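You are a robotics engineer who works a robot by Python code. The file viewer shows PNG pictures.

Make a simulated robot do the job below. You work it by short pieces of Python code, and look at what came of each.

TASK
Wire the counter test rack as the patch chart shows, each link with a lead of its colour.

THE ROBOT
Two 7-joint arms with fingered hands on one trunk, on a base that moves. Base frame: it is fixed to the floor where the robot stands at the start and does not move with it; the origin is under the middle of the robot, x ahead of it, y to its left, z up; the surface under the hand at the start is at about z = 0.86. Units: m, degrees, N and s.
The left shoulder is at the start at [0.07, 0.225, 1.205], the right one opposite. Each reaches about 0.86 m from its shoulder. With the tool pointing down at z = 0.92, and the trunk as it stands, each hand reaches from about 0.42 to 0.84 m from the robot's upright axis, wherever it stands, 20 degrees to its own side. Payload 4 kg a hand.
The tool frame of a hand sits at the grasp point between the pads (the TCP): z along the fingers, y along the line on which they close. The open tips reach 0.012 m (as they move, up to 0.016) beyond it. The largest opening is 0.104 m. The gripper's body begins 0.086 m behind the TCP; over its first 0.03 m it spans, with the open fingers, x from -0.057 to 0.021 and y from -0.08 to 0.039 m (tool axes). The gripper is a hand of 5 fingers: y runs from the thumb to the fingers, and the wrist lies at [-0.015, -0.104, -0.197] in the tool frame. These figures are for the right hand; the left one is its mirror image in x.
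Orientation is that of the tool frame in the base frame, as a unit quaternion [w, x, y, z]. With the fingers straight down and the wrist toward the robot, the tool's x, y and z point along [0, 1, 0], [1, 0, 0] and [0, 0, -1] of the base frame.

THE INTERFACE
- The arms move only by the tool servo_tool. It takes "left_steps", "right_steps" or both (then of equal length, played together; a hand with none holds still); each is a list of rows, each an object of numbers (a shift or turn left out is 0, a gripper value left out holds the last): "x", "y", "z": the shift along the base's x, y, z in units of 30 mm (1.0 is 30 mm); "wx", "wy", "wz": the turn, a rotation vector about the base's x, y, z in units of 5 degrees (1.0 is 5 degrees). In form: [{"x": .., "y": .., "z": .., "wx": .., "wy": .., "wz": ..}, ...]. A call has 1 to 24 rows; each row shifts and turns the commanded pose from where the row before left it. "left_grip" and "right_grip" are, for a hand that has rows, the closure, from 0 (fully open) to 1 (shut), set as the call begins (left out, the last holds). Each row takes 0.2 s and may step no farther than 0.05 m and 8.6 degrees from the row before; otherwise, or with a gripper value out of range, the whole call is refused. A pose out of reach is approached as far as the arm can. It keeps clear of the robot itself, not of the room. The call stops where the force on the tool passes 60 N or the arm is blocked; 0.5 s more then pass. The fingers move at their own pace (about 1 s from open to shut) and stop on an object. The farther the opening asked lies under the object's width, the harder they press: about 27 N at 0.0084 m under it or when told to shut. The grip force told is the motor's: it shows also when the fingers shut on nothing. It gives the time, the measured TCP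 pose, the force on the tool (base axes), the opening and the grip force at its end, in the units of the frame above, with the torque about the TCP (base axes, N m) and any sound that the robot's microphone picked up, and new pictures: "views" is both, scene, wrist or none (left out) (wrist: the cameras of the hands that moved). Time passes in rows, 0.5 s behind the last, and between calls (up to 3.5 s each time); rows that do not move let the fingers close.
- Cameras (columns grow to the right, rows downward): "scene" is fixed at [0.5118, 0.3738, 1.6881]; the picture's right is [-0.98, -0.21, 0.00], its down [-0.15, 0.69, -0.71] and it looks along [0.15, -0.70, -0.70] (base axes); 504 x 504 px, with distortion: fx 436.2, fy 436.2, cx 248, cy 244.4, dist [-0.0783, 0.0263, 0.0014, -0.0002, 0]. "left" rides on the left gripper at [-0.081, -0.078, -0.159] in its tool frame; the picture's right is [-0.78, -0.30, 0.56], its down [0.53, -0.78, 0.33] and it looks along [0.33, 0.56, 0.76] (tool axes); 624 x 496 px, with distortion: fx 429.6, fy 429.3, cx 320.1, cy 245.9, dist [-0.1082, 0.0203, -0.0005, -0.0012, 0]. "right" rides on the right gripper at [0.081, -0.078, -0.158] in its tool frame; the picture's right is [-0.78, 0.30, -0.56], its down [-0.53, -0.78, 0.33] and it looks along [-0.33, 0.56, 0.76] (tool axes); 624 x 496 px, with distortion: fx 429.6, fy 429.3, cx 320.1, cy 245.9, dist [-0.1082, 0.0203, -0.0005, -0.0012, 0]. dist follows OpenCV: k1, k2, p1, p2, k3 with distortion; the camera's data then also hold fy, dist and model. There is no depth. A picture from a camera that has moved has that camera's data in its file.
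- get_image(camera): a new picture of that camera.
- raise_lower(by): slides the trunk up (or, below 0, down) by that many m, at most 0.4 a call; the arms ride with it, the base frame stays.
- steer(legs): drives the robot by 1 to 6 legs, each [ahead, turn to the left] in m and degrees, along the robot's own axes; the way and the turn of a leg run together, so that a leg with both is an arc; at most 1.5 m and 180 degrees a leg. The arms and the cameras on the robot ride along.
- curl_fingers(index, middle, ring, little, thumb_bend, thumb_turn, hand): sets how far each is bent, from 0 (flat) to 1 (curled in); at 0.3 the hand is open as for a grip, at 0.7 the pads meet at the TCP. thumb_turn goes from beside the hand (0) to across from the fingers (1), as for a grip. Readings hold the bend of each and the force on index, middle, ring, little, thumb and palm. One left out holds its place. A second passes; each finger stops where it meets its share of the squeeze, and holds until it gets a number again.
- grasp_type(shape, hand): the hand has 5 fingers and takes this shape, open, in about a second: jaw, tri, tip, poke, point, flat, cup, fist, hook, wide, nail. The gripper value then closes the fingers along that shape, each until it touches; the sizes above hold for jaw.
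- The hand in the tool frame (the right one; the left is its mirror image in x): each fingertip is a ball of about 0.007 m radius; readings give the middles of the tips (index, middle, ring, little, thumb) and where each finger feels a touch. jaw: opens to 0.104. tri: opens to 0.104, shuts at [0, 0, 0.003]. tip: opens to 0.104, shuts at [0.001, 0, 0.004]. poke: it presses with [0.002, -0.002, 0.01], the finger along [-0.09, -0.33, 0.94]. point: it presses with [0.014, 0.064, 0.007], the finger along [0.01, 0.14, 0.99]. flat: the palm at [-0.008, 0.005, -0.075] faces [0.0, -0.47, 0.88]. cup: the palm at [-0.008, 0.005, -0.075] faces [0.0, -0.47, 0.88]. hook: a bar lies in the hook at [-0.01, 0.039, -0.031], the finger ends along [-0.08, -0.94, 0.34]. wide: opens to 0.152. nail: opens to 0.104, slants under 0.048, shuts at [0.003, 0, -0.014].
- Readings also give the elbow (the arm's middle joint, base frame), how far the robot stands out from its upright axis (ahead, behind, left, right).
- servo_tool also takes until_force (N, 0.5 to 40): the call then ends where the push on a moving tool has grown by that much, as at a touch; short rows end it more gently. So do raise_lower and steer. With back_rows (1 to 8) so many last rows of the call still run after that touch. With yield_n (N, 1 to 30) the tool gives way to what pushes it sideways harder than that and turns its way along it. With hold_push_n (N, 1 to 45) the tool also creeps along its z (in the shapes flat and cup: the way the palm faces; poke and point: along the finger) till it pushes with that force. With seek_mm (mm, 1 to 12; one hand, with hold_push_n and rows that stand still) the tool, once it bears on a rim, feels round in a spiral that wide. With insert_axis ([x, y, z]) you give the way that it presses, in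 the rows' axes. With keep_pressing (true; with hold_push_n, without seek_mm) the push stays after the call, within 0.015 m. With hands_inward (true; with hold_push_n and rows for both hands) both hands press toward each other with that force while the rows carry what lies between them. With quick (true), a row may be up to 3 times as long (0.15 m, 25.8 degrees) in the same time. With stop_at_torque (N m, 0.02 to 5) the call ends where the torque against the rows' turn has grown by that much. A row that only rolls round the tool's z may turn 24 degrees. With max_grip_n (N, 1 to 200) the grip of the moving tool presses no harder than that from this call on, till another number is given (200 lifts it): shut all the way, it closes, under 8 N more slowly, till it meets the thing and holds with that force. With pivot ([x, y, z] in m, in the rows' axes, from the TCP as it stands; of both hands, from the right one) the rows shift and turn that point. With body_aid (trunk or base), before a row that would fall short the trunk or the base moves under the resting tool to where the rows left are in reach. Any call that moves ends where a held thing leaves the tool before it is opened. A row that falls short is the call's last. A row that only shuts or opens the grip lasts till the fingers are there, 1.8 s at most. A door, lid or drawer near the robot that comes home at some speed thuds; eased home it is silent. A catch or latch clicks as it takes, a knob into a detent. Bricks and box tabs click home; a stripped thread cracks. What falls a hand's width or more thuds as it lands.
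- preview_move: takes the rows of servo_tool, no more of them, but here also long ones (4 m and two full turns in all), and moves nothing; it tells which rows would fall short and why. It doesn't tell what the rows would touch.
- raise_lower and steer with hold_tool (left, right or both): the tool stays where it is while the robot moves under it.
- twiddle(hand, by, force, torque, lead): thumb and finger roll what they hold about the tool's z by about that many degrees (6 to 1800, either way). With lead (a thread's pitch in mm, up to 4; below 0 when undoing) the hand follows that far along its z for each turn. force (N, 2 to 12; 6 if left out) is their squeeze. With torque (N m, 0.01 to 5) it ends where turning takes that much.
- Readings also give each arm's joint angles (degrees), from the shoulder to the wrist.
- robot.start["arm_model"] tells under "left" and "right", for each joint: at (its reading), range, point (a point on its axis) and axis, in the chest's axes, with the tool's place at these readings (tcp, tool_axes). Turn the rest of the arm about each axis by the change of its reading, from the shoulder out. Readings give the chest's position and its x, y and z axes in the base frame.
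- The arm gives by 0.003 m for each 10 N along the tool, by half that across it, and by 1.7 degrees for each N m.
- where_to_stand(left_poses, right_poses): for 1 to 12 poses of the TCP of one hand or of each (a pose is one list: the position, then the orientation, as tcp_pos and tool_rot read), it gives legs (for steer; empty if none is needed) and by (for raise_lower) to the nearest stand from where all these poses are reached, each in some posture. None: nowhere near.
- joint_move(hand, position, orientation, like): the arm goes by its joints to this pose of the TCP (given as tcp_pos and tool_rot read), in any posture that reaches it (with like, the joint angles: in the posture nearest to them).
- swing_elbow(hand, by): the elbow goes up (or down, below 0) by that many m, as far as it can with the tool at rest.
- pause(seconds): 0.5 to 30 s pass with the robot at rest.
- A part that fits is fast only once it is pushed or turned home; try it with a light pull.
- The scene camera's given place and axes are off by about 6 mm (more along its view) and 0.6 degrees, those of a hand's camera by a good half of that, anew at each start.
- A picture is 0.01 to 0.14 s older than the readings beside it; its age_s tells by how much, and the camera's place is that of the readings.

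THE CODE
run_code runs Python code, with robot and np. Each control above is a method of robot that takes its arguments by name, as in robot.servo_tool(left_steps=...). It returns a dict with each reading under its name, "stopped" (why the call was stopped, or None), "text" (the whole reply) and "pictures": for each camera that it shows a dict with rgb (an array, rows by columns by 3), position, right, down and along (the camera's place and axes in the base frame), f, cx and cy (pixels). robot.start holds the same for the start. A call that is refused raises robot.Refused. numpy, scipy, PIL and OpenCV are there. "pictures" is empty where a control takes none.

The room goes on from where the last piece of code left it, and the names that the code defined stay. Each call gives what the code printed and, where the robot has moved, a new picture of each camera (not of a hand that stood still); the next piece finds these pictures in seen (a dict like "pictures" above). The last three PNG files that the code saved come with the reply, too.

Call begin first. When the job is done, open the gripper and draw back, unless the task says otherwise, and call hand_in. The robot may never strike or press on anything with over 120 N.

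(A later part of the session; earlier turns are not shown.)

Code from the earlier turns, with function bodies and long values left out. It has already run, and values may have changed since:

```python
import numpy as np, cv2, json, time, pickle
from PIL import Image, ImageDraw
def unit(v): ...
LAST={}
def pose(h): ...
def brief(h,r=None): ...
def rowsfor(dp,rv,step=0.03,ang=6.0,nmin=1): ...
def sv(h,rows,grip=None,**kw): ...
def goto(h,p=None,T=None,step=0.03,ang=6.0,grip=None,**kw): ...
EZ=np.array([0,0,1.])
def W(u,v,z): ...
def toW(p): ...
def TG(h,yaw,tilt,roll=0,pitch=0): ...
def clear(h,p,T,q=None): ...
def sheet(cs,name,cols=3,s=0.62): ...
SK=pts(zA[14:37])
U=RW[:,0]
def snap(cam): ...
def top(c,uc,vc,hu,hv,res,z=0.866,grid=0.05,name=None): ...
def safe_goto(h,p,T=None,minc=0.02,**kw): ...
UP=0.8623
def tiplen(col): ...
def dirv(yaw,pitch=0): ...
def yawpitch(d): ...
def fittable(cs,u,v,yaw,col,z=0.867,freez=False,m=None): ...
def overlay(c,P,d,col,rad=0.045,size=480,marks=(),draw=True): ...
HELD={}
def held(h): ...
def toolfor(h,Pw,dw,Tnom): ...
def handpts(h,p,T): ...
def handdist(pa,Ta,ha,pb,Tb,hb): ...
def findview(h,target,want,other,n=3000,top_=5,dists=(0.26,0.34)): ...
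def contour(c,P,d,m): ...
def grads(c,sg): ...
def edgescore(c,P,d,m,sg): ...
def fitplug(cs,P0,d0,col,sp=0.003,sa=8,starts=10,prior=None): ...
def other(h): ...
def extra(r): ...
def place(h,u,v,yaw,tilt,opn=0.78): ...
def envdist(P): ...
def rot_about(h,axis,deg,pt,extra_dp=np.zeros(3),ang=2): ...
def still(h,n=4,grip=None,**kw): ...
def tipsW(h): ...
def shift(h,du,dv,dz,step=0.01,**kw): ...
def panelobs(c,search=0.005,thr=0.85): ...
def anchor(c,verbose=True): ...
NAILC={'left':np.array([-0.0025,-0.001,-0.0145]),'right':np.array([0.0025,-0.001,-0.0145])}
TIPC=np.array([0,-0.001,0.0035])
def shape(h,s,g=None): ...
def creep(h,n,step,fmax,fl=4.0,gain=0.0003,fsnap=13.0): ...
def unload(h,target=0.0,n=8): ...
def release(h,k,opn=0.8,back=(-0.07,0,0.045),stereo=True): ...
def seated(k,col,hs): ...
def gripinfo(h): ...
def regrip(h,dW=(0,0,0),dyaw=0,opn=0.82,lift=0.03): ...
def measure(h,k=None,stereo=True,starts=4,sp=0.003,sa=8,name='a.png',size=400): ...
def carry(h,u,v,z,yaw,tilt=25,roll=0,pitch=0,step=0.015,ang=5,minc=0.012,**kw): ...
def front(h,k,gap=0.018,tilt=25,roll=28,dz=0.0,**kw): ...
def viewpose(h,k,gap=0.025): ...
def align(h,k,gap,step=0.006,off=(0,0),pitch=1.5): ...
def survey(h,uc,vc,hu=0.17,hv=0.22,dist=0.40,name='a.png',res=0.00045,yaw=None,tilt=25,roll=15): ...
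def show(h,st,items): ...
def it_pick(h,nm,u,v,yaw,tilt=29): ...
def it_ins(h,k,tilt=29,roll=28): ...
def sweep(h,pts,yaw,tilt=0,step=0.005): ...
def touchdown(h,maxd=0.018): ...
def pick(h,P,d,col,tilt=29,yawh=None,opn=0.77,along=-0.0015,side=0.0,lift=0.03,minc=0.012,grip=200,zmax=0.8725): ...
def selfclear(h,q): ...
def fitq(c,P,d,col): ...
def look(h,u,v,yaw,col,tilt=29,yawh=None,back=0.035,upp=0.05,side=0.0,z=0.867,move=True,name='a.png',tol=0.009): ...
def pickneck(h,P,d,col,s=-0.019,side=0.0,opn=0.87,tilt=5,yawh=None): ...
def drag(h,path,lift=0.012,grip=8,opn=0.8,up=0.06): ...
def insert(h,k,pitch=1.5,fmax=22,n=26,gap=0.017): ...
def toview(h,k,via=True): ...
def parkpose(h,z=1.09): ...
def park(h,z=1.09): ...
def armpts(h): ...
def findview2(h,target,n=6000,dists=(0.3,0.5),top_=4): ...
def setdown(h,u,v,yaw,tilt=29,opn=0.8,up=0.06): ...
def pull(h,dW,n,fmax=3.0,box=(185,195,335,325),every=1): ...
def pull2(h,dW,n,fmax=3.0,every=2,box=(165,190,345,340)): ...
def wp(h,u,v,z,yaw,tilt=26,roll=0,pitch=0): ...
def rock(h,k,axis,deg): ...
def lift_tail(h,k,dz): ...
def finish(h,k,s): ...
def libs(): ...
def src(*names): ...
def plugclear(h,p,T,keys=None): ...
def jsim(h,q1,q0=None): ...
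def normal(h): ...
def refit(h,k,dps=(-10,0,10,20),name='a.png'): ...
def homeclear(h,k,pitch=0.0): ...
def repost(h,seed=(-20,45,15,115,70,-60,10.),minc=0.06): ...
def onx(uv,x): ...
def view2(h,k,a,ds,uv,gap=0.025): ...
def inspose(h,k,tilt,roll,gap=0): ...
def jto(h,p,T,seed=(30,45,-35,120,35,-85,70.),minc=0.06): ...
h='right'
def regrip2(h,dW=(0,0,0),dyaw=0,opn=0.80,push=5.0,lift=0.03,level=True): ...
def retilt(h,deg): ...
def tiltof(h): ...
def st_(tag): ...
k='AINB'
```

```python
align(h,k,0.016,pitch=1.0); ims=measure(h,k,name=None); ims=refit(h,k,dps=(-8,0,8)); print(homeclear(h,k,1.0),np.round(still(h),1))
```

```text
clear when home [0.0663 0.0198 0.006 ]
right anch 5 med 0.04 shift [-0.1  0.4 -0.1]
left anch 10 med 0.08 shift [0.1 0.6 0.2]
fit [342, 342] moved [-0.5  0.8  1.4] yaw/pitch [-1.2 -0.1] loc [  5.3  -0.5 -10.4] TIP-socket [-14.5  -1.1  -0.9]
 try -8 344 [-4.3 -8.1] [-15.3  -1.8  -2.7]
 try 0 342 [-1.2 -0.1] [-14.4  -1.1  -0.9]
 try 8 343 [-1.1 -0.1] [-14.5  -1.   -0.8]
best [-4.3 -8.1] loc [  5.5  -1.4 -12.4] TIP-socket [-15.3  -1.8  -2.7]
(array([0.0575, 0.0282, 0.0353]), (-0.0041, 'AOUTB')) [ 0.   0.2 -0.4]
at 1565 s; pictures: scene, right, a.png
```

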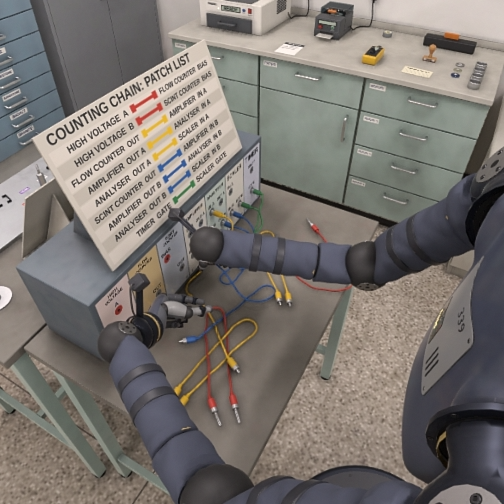

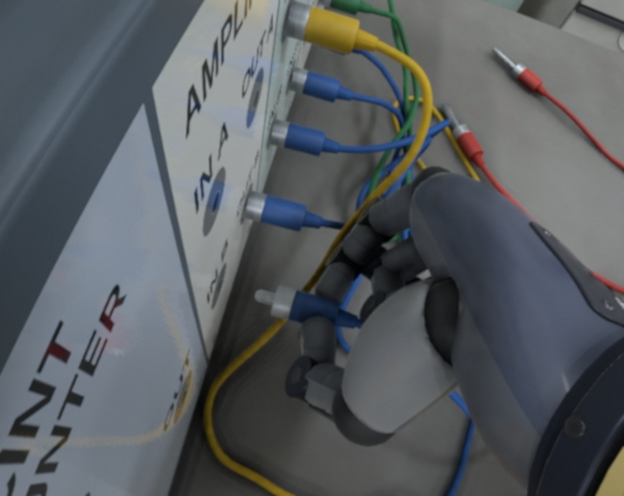

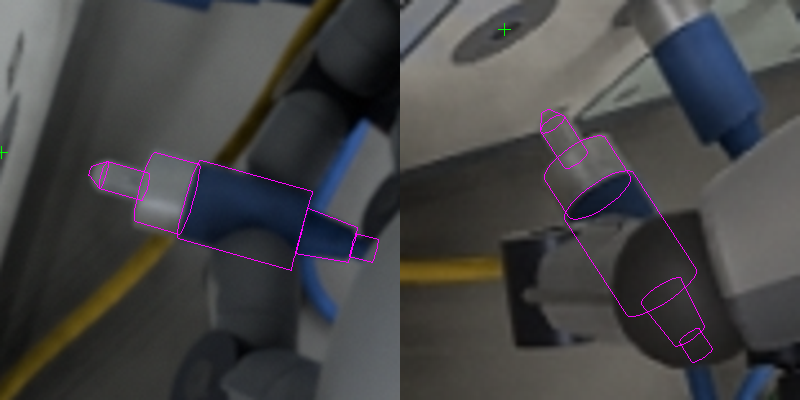

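```python
cs=HELD[h]['cs']; A=(HELD[h]['Pw'].copy(),HELD[h]['dw'].copy())
Pb,db,sc=fitplug(cs,SK[k]+W(-0.0425,-0.0005,-0.0009),dirv(-1.2,0),'blue',starts=1); print(yawpitch(db),toW(Pb+db*0.028-SK[k]))
def big(c,P,d,draw=True):
    im=overlay(c,P,d,'blue',0.03,700,draw=draw); return (255*(im/255.)**0.75).astype(np.uint8)[100:500,150:550]
sheet([big(cs[1],*A,False),big(cs[1],*A),big(cs[1],Pb,db)],'a.png',3,1)
```

```text
(-1.1591303461281948, -0.10297908749221343) [-0.0145 -0.001  -0.0009]
at 1565 s; pictures: a.png
```

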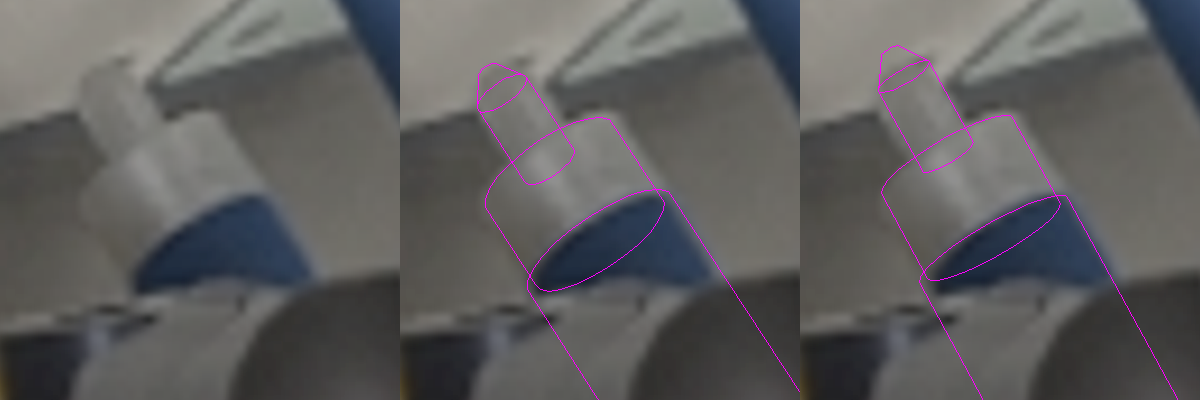

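```python
Pm=(A[0]+Pb)/2; dm=unit(A[1]+db); p,T=pose(h); H=HELD[h]; H.update(Pw=Pm,dw=dm,P=T.T@(Pm-H['shift']-p),d=T.T@dm)
align(h,k,0.002,pitch=-1.0); s=creep(h,26,0.001,15); print(s); brief(h)
c=snap('left'); c1=snap(h); sheet([overlay(c1,*held(h),'blue',0.04,450,draw=False),overlay(c,*held(h),'blue',0.04,450,draw=False)],'a.png',2,1)
```

```text
clear when home [0.0635 0.0217 0.0166]
1.0:[-0.1 -0.1 -0.2|11] 2.0:[-0.3 -0.3 -0.1|11] 3.0:[-0.1 -0.2 -0.1|11] 4.0:[-1.4 0.4 0.1|11] 5.0:[-1.5 -0.2 -0.2|16] 6.0:[-2.5 -1.0 -0.3|14] 7.0:[-3.2 0.1 -0.3|24] 8.0:[-4.0 0.7 -0.0|24] 9.0:[-5.1 0.1 0.2|24] 10.0:[-6.0 0.3 0.1|25] 11.0:[-7.0 0.1 -0.2|25] 12.0:[-7.9 0.6 0.1|25] 13.0:[-9.4 0.4 0.2|26] 14.0:[-10.2 -0.2 -0.6|26] 15.0:[-11.7 0.3 0.1|26] 16.0:[-11.7 -0.2 0.2|26] 17.0:[-9.3 -0.6 -0.7|26]heard: snap 18.0:[-9.0 -0.3 -0.1|26] 19.0:[-9.7 -0.6 0.2|26] 20.0:[-11.5 -0.8 0.5|27] 21.0:[-13.0 -0.1 0.6|27] travel [16.8  1.   0.8]
True
right t 1586.2 p [0.7886, -0.3172, 0.9135] F [-12.4, 4.1, 1.1] gap 0.006 gf 27.1 ff [27.8, 0.1, 0.0, 0.0, 25.1, 0.0] q [31.4, 9.9, -24.5, 69.2, -17.7, -90.5, 124.7]
at 1586 s; pictures: scene, right, a.png
```

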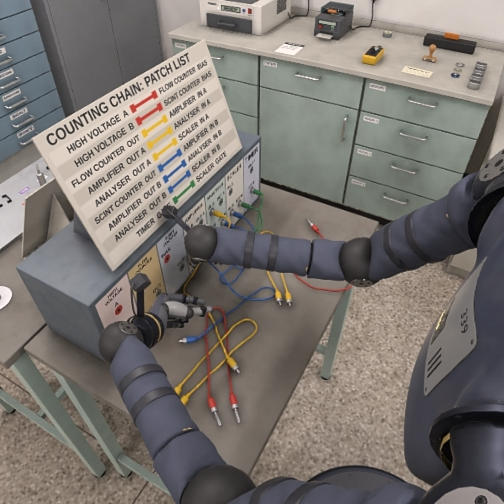

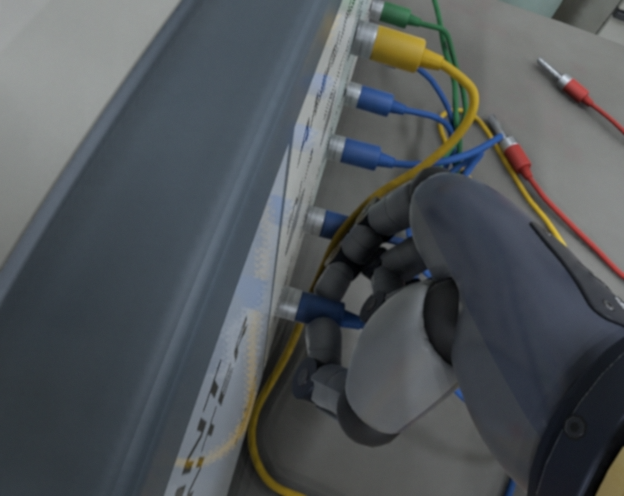

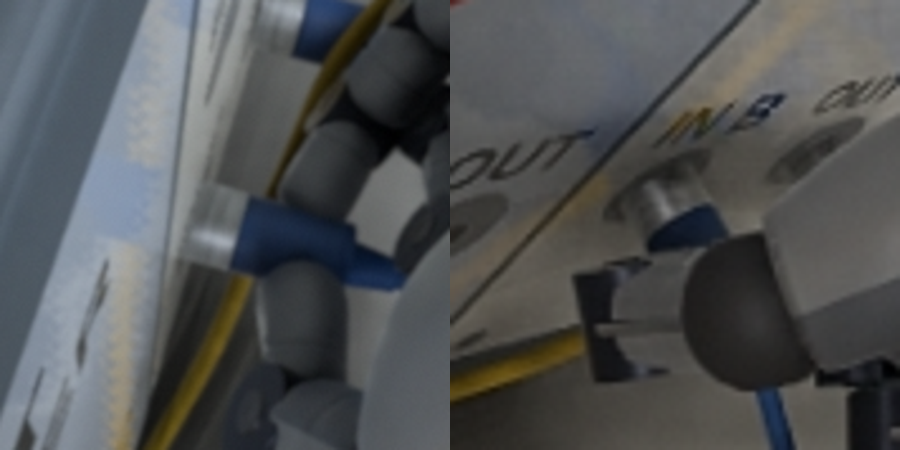

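```python
creep(h,3,0.001,17,fsnap=14.5); release(h,k,opn=0.81)
```

```text
1.0:[-15.7 0.6 1.1|28] travel [ 0.3 -0.1  0. ]
force now [ 0.8 -0.5 -0. ]
force now [ 2.4 -0.3  0.6]
force now [ 0.9  0.4 -0.3]
right anch 12 med 0.04 shift [-1.  -0.7  0.7]
left anch 11 med 0.06 shift [ 0.8 -0.2  0.1]
AINB body centre - socket [-18.6   0.6  -0.4] [-4.6 -1.2] [302, 302, 299]
at 1600 s; pictures: scene, right, a.png
```

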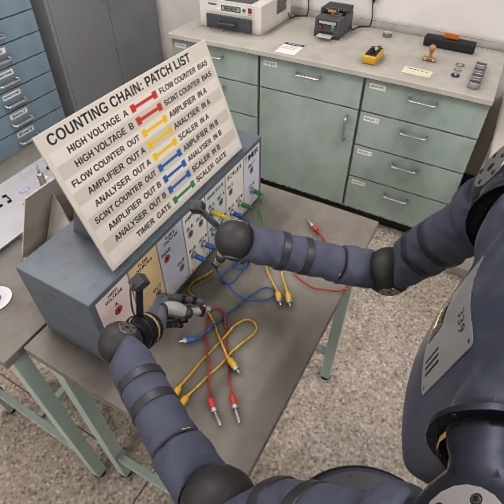

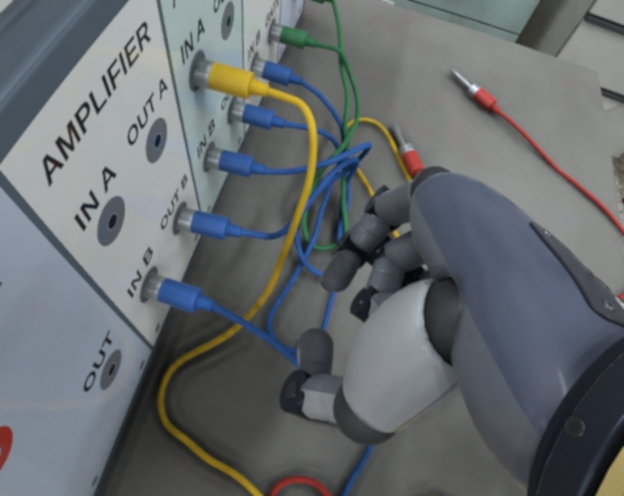

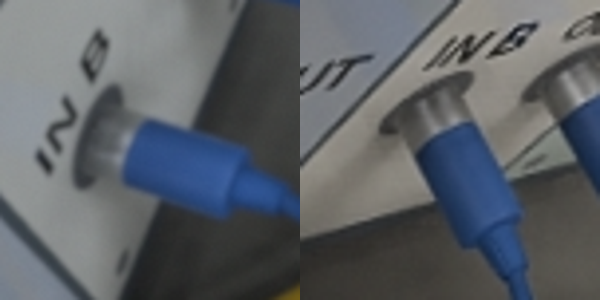

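```python
def leftaway():
    p,T=pose('left'); safe_goto('left',p+W(-0.04,0.08,0.06),T); safe_goto('left',W(0.68,0.36,1.07),TG('left',-95,45,15)); brief('left')
leftaway()
p,T=pose(h); safe_goto(h,p+W(-0.06,0,0.02),T)
safe_goto(h,W(0.68,-0.03,0.98),TG(h,50,25,10))
c=survey(h,0.70,0.10,hu=0.15,hv=0.2,dist=0.33,res=0.00037); brief(h)
```

```text
left t 1603.2 p [0.756, 0.139, 1.0701] F [0.2, 1.2, 0.1] gap 0.0179 gf 0.0 ff [0.0, 0.0, 0.0, 0.0, 0.0, 0.0] q [24.0, 45.9, -25.0, 107.8, 75.3, -66.8, 42.4]  
cam [ 0.6315 -0.0033  1.179 ]
right t 1608.6 p [0.6332, -0.2046, 0.9789] F [-0.1, 0.8, 0.0] gap 0.0212 gf 0.0 ff [0.0, 0.0, 0.1, 0.1, 0.0, 0.0] q [12.1, 49.5, -26.3, 114.7, 51.0, -66.0, 50.0]
at 1609 s; pictures: scene, right, left, a.png
```

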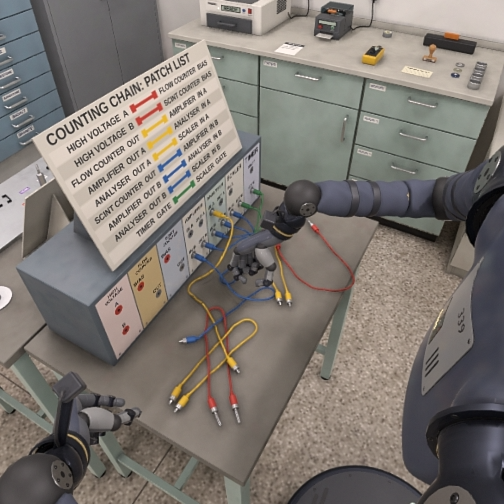

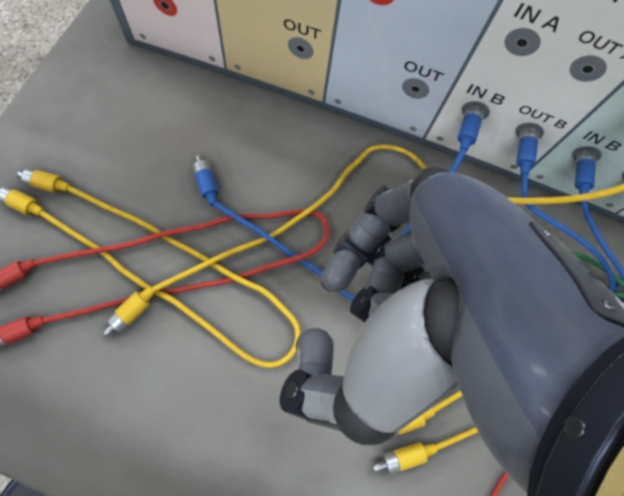

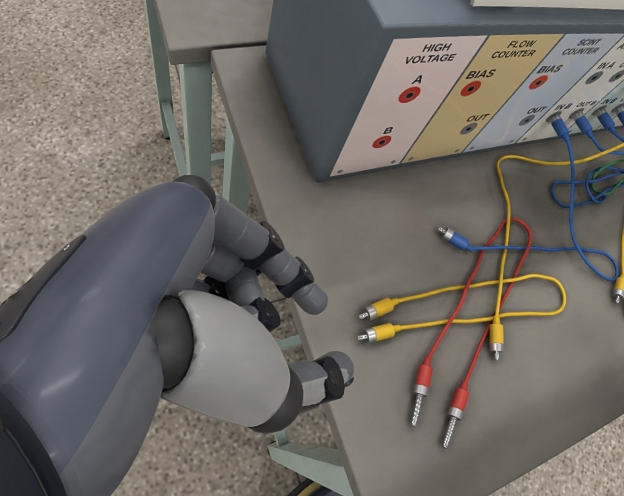

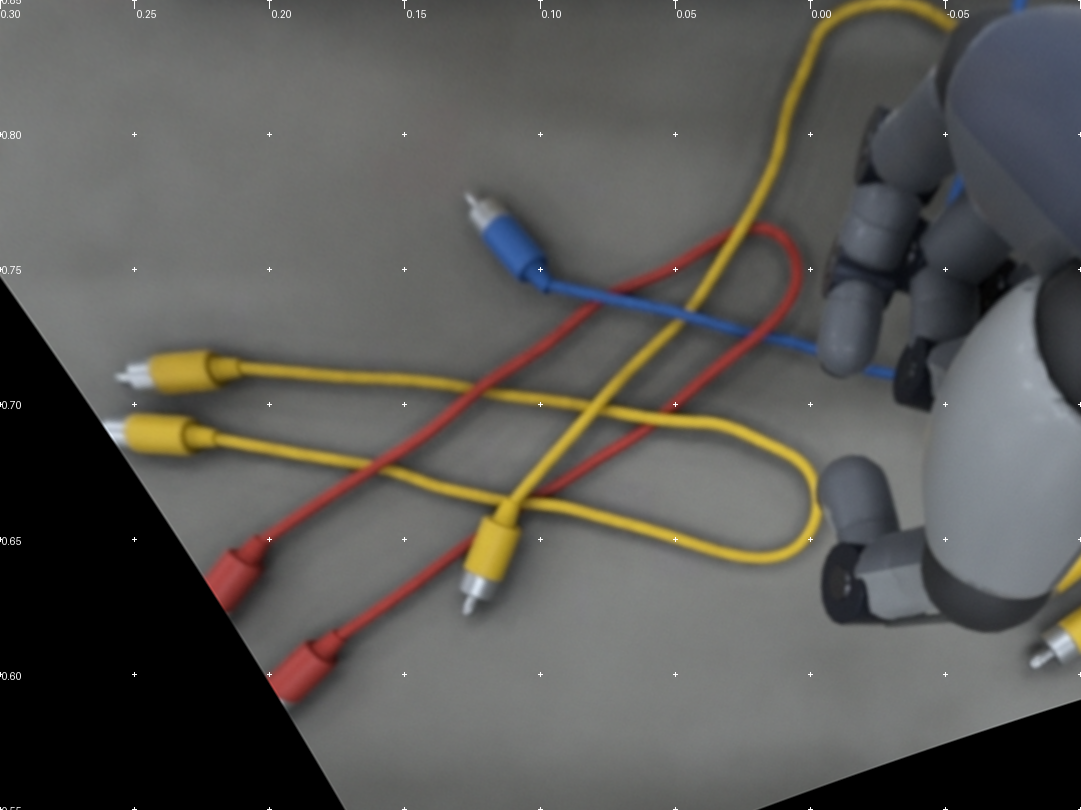

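```python
cR=c
P,d=fittable([c],0.647,0.118,160,'yellow',z=0.869); print(toW(P),yawpitch(d))
safe_goto(h,W(0.66,0.07,0.95),TG(h,130,20))
P,d,c,im=look(h,*toW(P)[:2],yawpitch(d)[0],'yellow',tilt=18,z=0.869); brief(h)
top(c,0.66,0.11,0.06,0.07,0.0002,name='b.png',grid=0.02)
```

```text
[0.6475 0.1164 0.869 ] (153.88703603971476, 0.0)
plug [0.6458 0.1159 0.869 ] 155.2 cover 0.98 selfclear 0.100
right t 1612.5 p [0.677, -0.1038, 0.9043] F [-0.3, -1.3, 0.4] gap 0.0212 gf 0.1 ff [0.1, 0.1, 0.1, 0.1, 0.1, 0.0] q [30.6, 32.5, -46.2, 85.0, 77.6, -62.7, -29.8]
at 1613 s; pictures: scene, right, a.png, b.png
```

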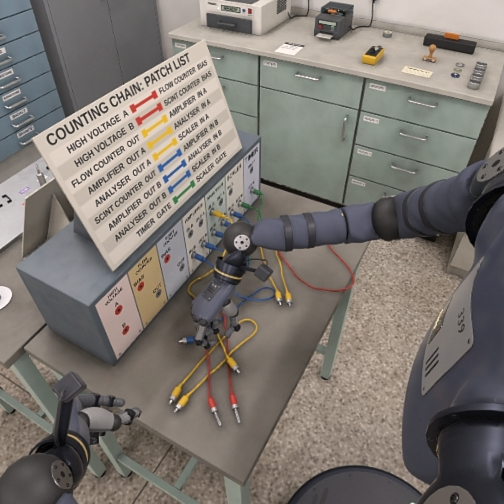

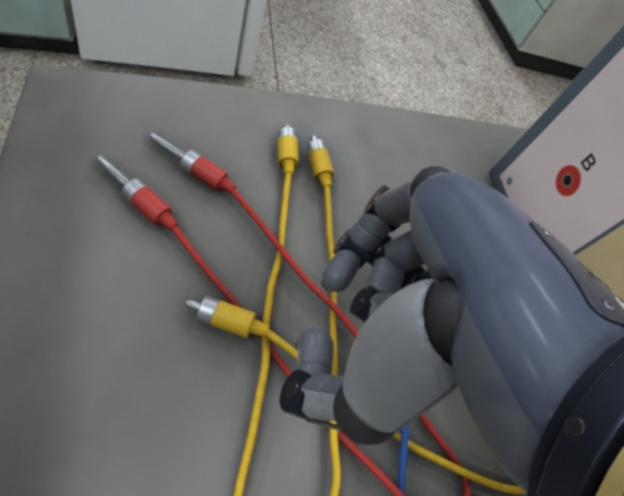

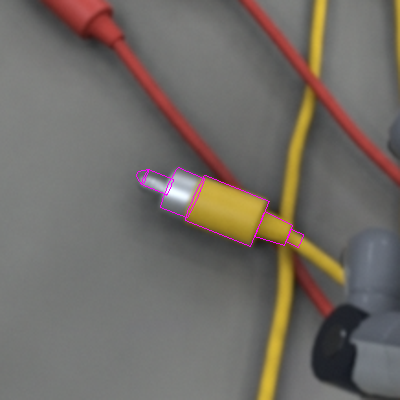

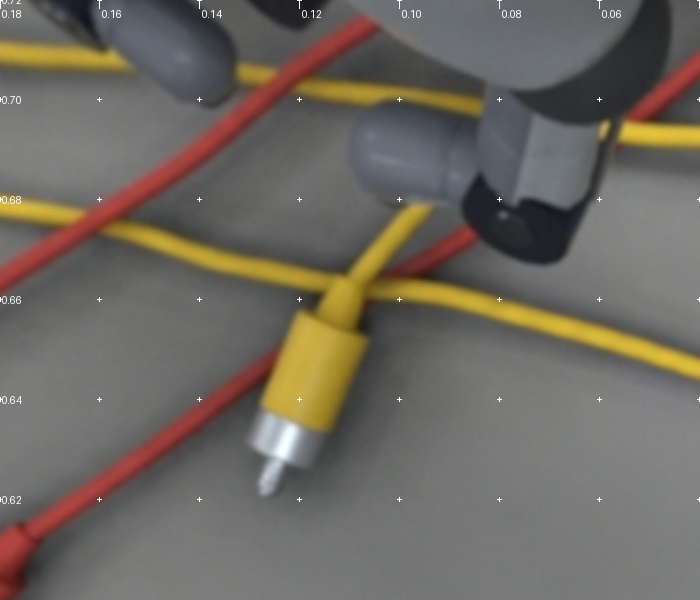

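```python
y=yawpitch(d)[0]; T=TG(h,y,18,0.0); pc=P-d*0.001; pc[2]=0.8700; pg=pc-T@NAILC[h]
sv(h,[{}],0.80); goto(h,pg+EZ*0.025,T,step=0.015); sv(h,[{}]); r=goto(h,pg,T,step=0.003,until_force=2.5); F=still(h,3); print(r['stopped'],np.round(F,1),tipsW(h),LAST[h+'_finger forces'])
im1=overlay(snap(h),P,d,'yellow',0.05,400)
r=sv(h,[{}]*5,1.0,max_grip_n=200); r=sv(h,rowsfor(EZ*0.02,np.zeros(3),0.004)+[{}]); brief(h)
HELD[h]=dict(P=NAILC[h]+[0,0,0.001],d=TG(h,0,18).T@dirv(0,-6),col='yellow'); gripinfo(h)
sheet([im1]+measure(h,stereo=False,name=None),'a.png',2,1)
```

```text
None [-0.2  0.1 -0.2] [[0.6535 0.1317 0.867 ]
 [0.6391 0.0987 0.8696]] [0.0, 0.0, 0.0, 0.0, 0.0, 0.0]
right t 1620.5 p [0.6496, -0.0821, 0.8751] F [0.2, 0.6, -0.4] gap 0.0071 gf 26.8 ff [26.0, 0.0, 0.0, 0.0, 26.0, 0.0] q [25.9, 32.4, -48.0, 87.7, 74.1, -59.0, -29.6]  
contacts below tip centres mm [-0.  -0.5] gap 0.0071 N 26.0
fit [187, 176] moved [-1.2  0.1 -0.4] yaw/pitch [155.8  -3.6] loc [  3.4  -1.4 -12.8]
at 1621 s; pictures: scene, right, a.png
```

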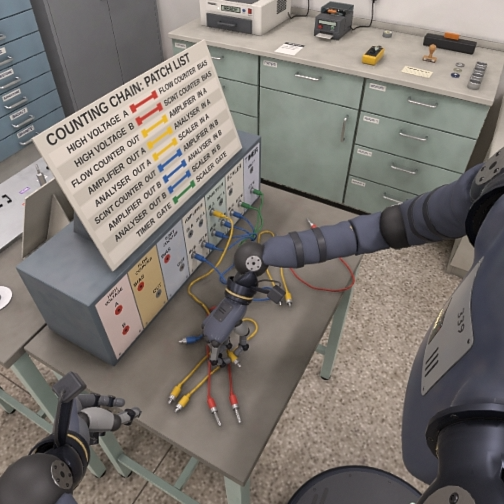

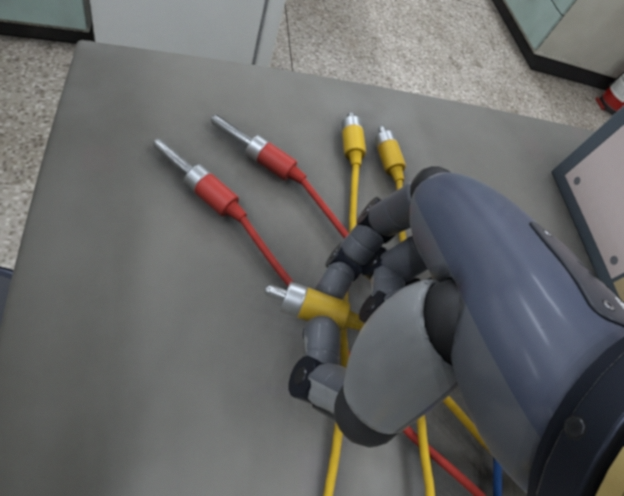

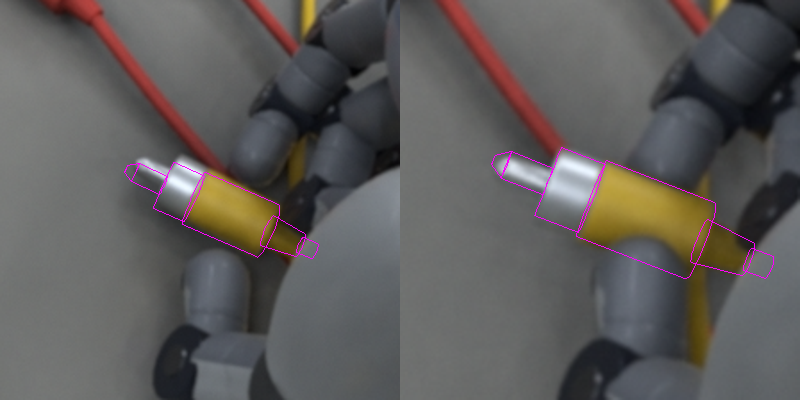

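```python
k='AOUTA'
HELD[h]['d']=TG(h,0,24).T@U
carry(h,0.66,0.10,0.93,145,24); 
carry(h,0.70,0.03,0.965,95,24); brief(h)
carry(h,0.73,-0.05,0.99,40,24,6); 
carry(h,0.76,-0.11,0.998,0,24,8); brief(h)
for tl in (24,20,17,14): print(tl,np.round(clear(h,*inspose(h,k,tl,8)),3),plugclear(h,*inspose(h,k,tl,8)))
front(h,k,tilt=24,roll=8,gap=0.022)
toview('left',k); ims=measure(h,k,name=None); ims=refit(h,k); print(homeclear(h,k,0))
```

```text
right t 1624.8 p [0.6776, -0.1791, 0.9528] F [0.6, -0.6, 0.7] gap 0.0071 gf 26.7 ff [26.0, 0.0, 0.0, 0.2, 25.8, 0.0] q [9.3, 40.6, -27.8, 110.9, 36.4, -53.7, 42.0]  
right t 1630.0 p [0.6953, -0.3303, 0.984] F [0.0, 0.2, 0.4] gap 0.0071 gf 27.3 ff [25.8, 0.1, 0.1, 0.0, 25.9, 0.1] q [16.4, 13.5, -10.9, 103.1, -18.1, -102.5, 105.2]  
24 [0.131 0.021 0.037] (-0.0012, 'NINA')
20 [0.132 0.017 0.025] (-0.0009, 'NINA')
17 [0.133 0.014 0.016] (-0.0007, 'NINA')
14 [0.134 0.011 0.007] (-0.0004, 'NINA')
clear when home [0.1328 0.0204 0.0368] q [24.5, 12.9, -11.5, 91.1, -17.1, -98.2, 105.2] F [ 0.4174  0.3403 -0.2   ] gap 0.007
view [0.7325 0.038  1.0421] hands apart 0.071
right anch 13 med 0.07 shift [-0.1  0.1  1. ]
left anch 20 med 0.06 shift [ 1.  -0.5  0.9]
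fit [315, 315] moved [-1.6 -1.7 -1.6] yaw/pitch [1.6 2. ] loc [  1.4   0.5 -12.2] TIP-socket [-22.6  -2.1   0.6]
 try -10 305 [-0.  -3.3] [-22.9  -2.6  -0.7]
 try 0 325 [1.4 1.8] [-22.7  -1.7   2.3]
 try 10 325 [1.5 1.9] [-22.7  -1.6   2.3]
 try 20 295 [ 5. 11.] [-22.6  -0.1   6.4]
best [1.5 1.9] loc [  1.9  -0.2 -13.8] TIP-socket [-22.7  -1.6   2.3]
(array([0.1328, 0.0177, 0.0278]), (0.0002, 'NINA'))
at 1636 s; pictures: scene, right, left, a.png
```

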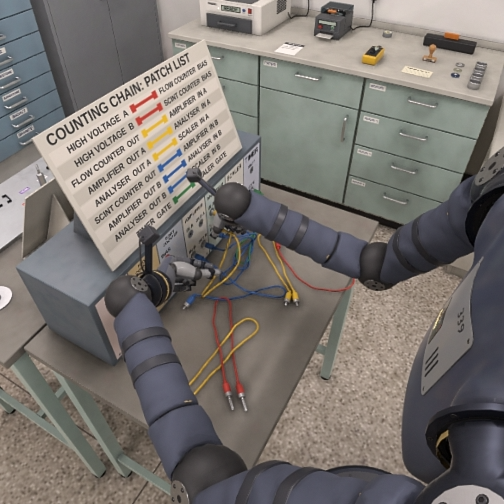

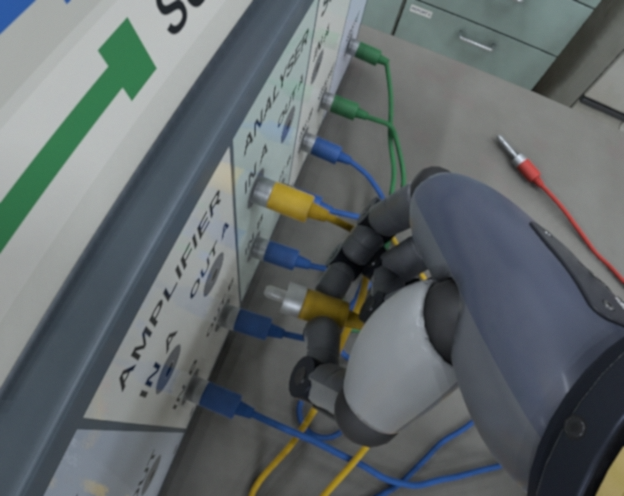

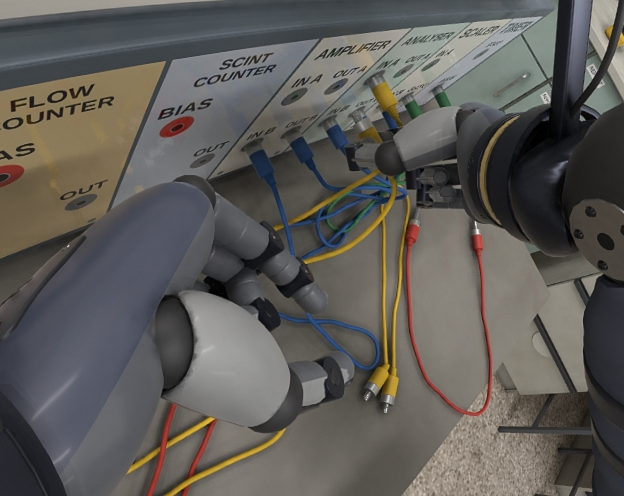

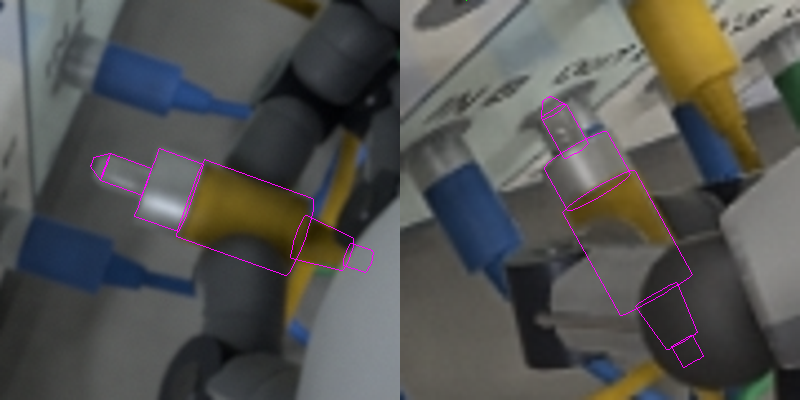

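```python
open('lib27.py','a').write('''
def insert2(h,k,pitch=0.0,fmax=16,n=26,gap=0.016,tol=0.0028):
    align(h,k,gap,pitch=pitch); ims=measure(h,k,name='b.png',starts=3)
    H=HELD[h]; e=toW(H['Pw']+H['dw']*tiplen(H['col'])-SK[k]); yp=yawpitch(H['dw'])
    if np.hypot(e[1],e[2])>tol or abs(yp[0])>4 or abs(yp[1]-pitch)>4: print('still off'); return False
    align(h,k,0.002,pitch=pitch)
    return creep(h,n,0.001,fmax)
''')
exec(open('lib27.py').read())
s=insert2(h,k); print(s)
if s: s=finish(h,k,s)
```

```text
clear when home [0.1328 0.0177 0.0278]
right anch 5 med 0.07 shift [-1.  -0.1 -0. ]
left anch 17 med 0.06 shift [ 0.9 -0.3  0.9]
fit [325, 325] moved [1.9 0.3 0. ] yaw/pitch [0.5 1.9] loc [  3.7  -0.6 -13.1] TIP-socket [-15.2   0.9   0.1]
clear when home [0.1333 0.0182 0.0247]
1.0:[0.3 -0.4 -0.2|25] 2.0:[-0.1 -0.4 -0.2|25] 3.0:[-0.4 0.3 -0.1|25] 4.0:[-1.2 -0.3 -0.1|26] 5.0:[-1.9 -0.8 -0.7|26] 6.0:[-3.2 -0.6 -0.4|25] 7.0:[-4.2 -0.9 -0.5|25] 8.0:[-5.5 -0.8 -0.1|25] 9.0:[-6.2 -0.8 -0.5|25] 10.0:[-6.0 -0.7 -0.6|25] 11.0:[-7.6 -0.3 0.5|26] 12.0:[-9.5 -0.1 0.3|25] 13.0:[-10.9 -0.4 -0.2|25] 14.0:[-12.5 0.7 -0.4|25] 15.0:[-9.6 0.6 0.1|25]heard: snap 16.0:[-10.1 0.4 -0.8|25] 17.0:[-11.3 -0.4 -0.3|25] 18.0:[-13.4 0.4 -0.5|26] travel [12.2  0.5 -1.1]
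True
force now [-0.2 -0.5 -0.4]
force now [3.  0.9 0.5]
force now [0.4 0.7 0.6]
right anch 13 med 0.08 shift [-1.  -0.5 -0.6]
left anch 18 med 0.06 shift [ 1.  -0.4  0.9]
AOUTA body centre - socket [-17.6   0.2  -0.1] [-3.8  1.2] [298, 298, 298]
at 1663 s; pictures: scene, right, b.png, a.png
```

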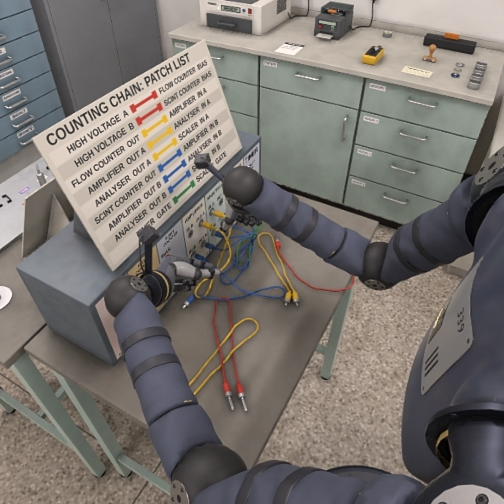

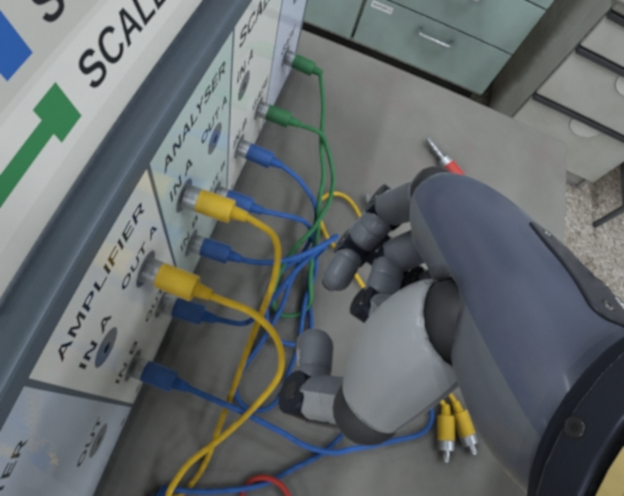

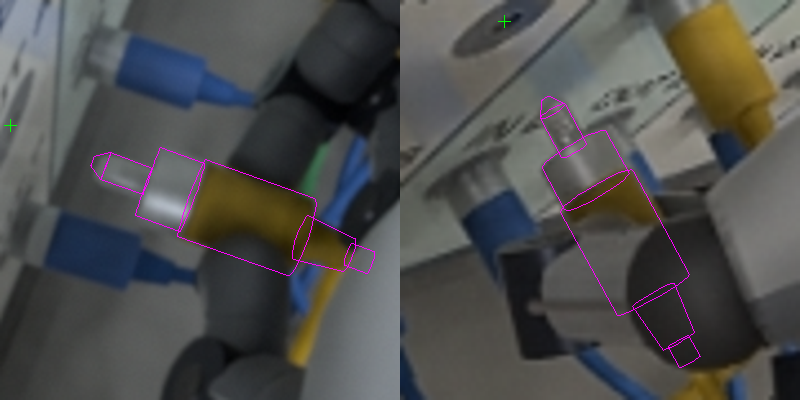

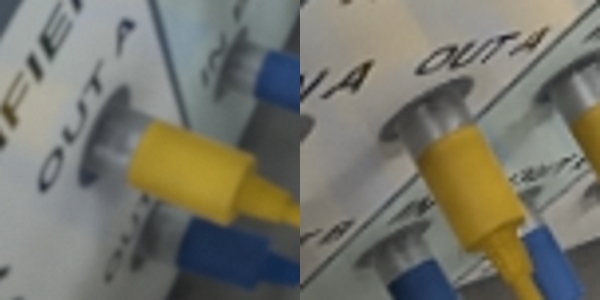

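```python
p,T=pose(h); safe_goto(h,p+W(-0.08,-0.02,0.01),T)
c=survey('left',0.74,0.06,hu=0.15,hv=0.2,dist=0.33,res=0.00037); brief('left')
```

```text
cam [0.6748 0.1551 1.1769]
left t 1666.4 p [0.7202, -0.0559, 0.9816] F [0.1, 0.8, -0.2] gap 0.0179 gf 0.1 ff [0.0, 0.0, 0.2, 0.0, 0.1, 0.0] q [39.4, 18.1, -56.6, 97.0, 35.4, -73.1, 66.7]
at 1666 s; pictures: scene, right, left, a.png
```

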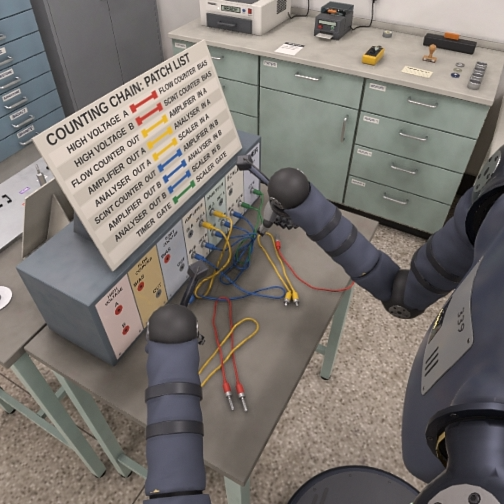

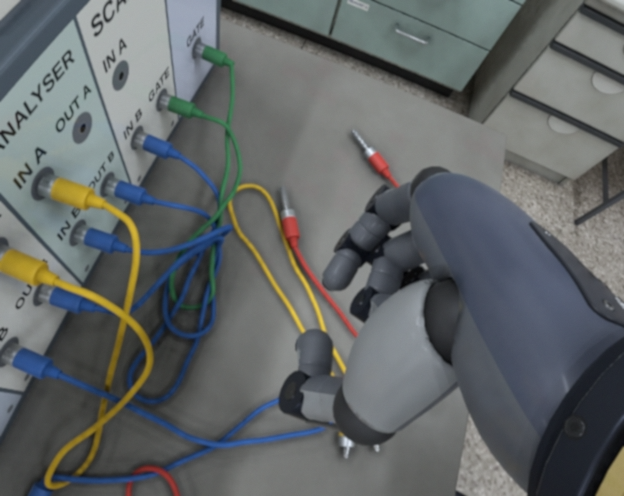

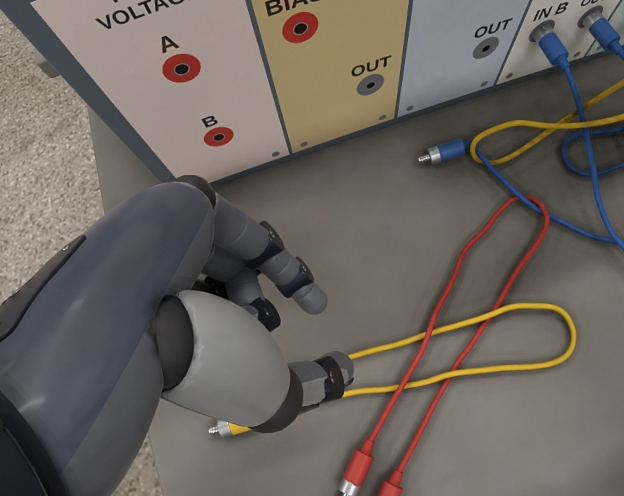

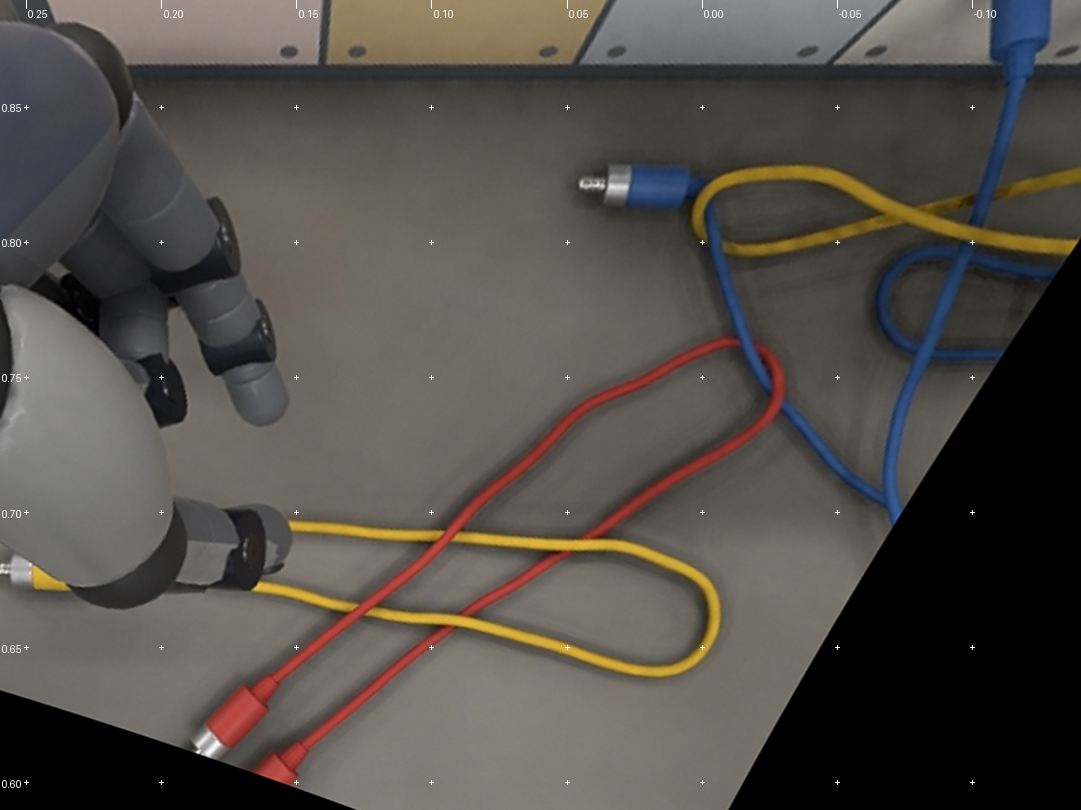

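```python
c=anchor(c); P,d=fittable([c],0.822,0.017,90,'blue'); print(toW(P),yawpitch(d)); Pb0=P.copy()
p,T=pose('left'); safe_goto('left',p+W(-0.03,0.13,0.04),T)
shape(h,'tip',0.79)
safe_goto(h,W(0.74,-0.04,1.0),TG(h,40,18,0))
P,d,c,im=look(h,*toW(P)[:2],yawpitch(d)[0],'blue',tilt=18,yawh=58,back=0.03,upp=0.06,side=0.012); brief(h)
print(clear(h,P-TG(h,58,18,-2)@TIPC,TG(h,58,18,-2)),plugclear(h,P-TG(h,58,18,-2)@TIPC,TG(h,58,18,-2)))
snap('left');
```

```text
left anch 9 med 0.04 shift [-0.4 -0.6  0.6]
[0.8201 0.0187 0.867 ] (91.03003581742756, 0.0)
plug [0.8204 0.0181 0.867 ] 90.1 cover 0.88 selfclear 0.106
right t 1675.0 p [0.7574, -0.2383, 0.9313] F [-0.2, 0.5, 0.4] gap 0.0225 gf 0.1 ff [0.0, 0.0, 0.0, 0.0, 0.0, 0.0] q [14.9, 16.6, -19.2, 96.8, -1.9, -71.1, 63.4]  
[0.0265 0.016  0.1041] (0.0082, 'AINB')
at 1675 s; pictures: scene, right, left, a.png
```

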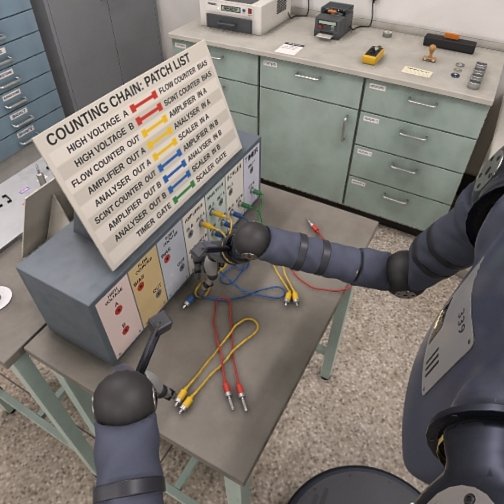

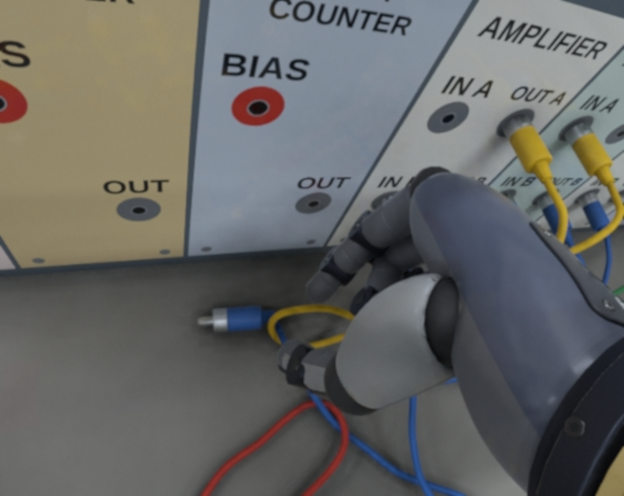

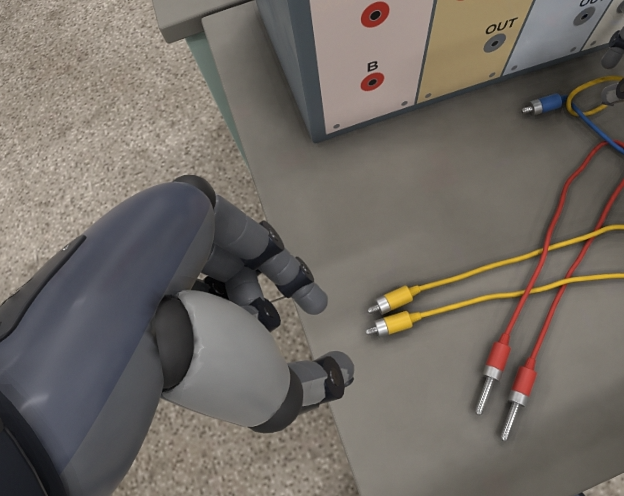

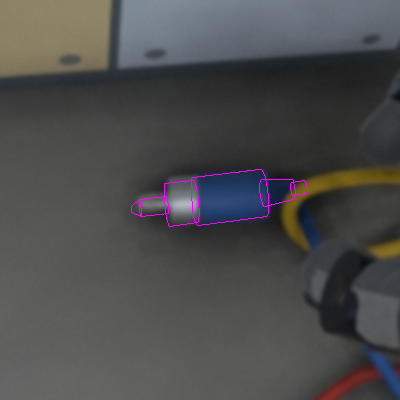

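```python
T=TG(h,66,11,-3); pg=P+d*0.005-T@TIPC
idx=np.array([[0.003,0.019,0.002],[0.003,0.030,-0.02],[0.005,0.038,-0.045],[0.008,0.037,-0.065]])
print([round(UP-toW(pg+T@x)[0]-0.009,4) for x in idx],clear(h,pg,T),plugclear(h,pg,T))
safe_goto(h,pg+EZ*0.04+W(-0.008,0.008,0),T,minc=0.008,step=0.01); sv(h,[{}])
r=goto(h,pg+EZ*0.011,T,step=0.004,until_force=3); print(r['stopped'],np.round(still(h,3),1))
ok=touchdown(h); print(ok,tipsW(h),LAST[h+'_finger forces'],np.round(still(h,3),1))
sheet([overlay(snap(h),P,d,'blue',0.05,450),overlay(snap('left'),P,d,'blue',0.05,450,draw=False)],'a.png',2,1)
```

```text
[np.float64(0.0137), np.float64(0.0064), np.float64(0.0014), np.float64(0.0036)] [0.029  0.0104 0.1031] (0.0144, 'AINB')
None [-0.2  0.2 -0. ]
True [[0.8371 0.0149 0.8701]
 [0.803  0.0301 0.8696]] [0.0, 0.0, 0.1, 0.0, 0.5, 0.0] [-0.2 -0.4  0.9]
at 1685 s; pictures: scene, right, a.png
```

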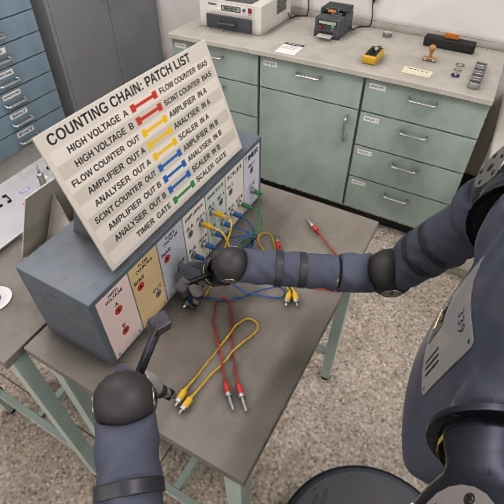

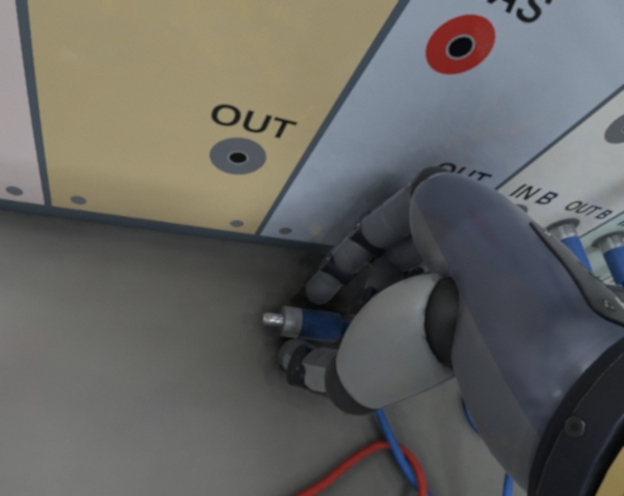

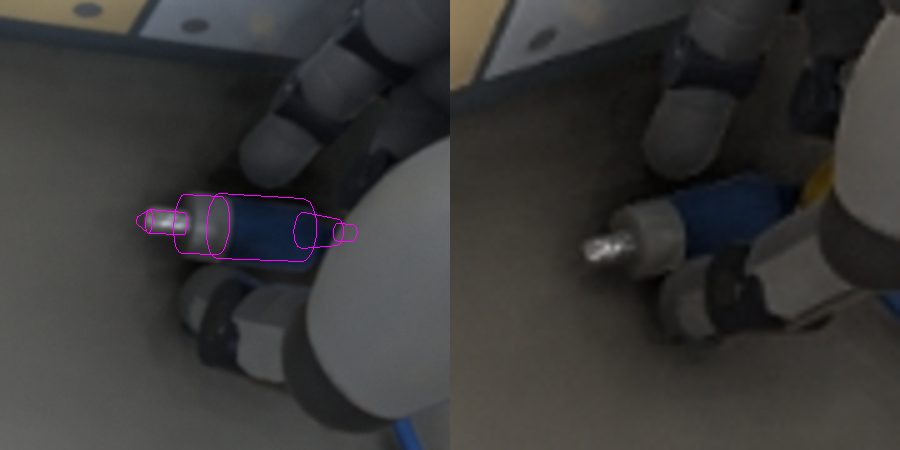

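```python
shift(h,0,0,-0.0008); still(h,2)
r=sv(h,[{}]*4,1.0,max_grip_n=9); brief(h); r=shift(h,-0.004,0.002,0.006,0.003); brief(h)
if LAST[h+'_finger_gap']>0.006:
    for du,dv in ((-0.016,0.018),(-0.012,0.025),(-0.012,0.025)):
        r=shift(h,du,dv,0,0.005,until_force=3); F=still(h,3); print(np.round(F,1),LAST[h+'_finger_gap'],r['stopped'])
        if np.linalg.norm(F)>2 or LAST[h+'_finger_gap']<0.005: break
Image.fromarray(snap('left')['rgb']).save('a.png')
```

```text
right t 1687.5 p [0.7901, -0.223, 0.874] F [-0.3, -0.3, 2.9] gap 0.0028 gf 9.2 ff [10.5, 0.0, 0.1, 0.0, 12.0, 0.0] q [20.4, 14.0, -26.6, 80.6, -5.6, -61.1, 59.3]  
right t 1688.6 p [0.7861, -0.2198, 0.8765] F [0.9, -0.6, 0.2] gap 0.0031 gf 3.7 ff [6.2, 0.1, 0.0, 0.0, 6.2, 0.0] q [19.7, 14.1, -26.5, 82.4, -5.8, -62.3, 59.4]
at 1689 s; pictures: scene, right, a.png
```

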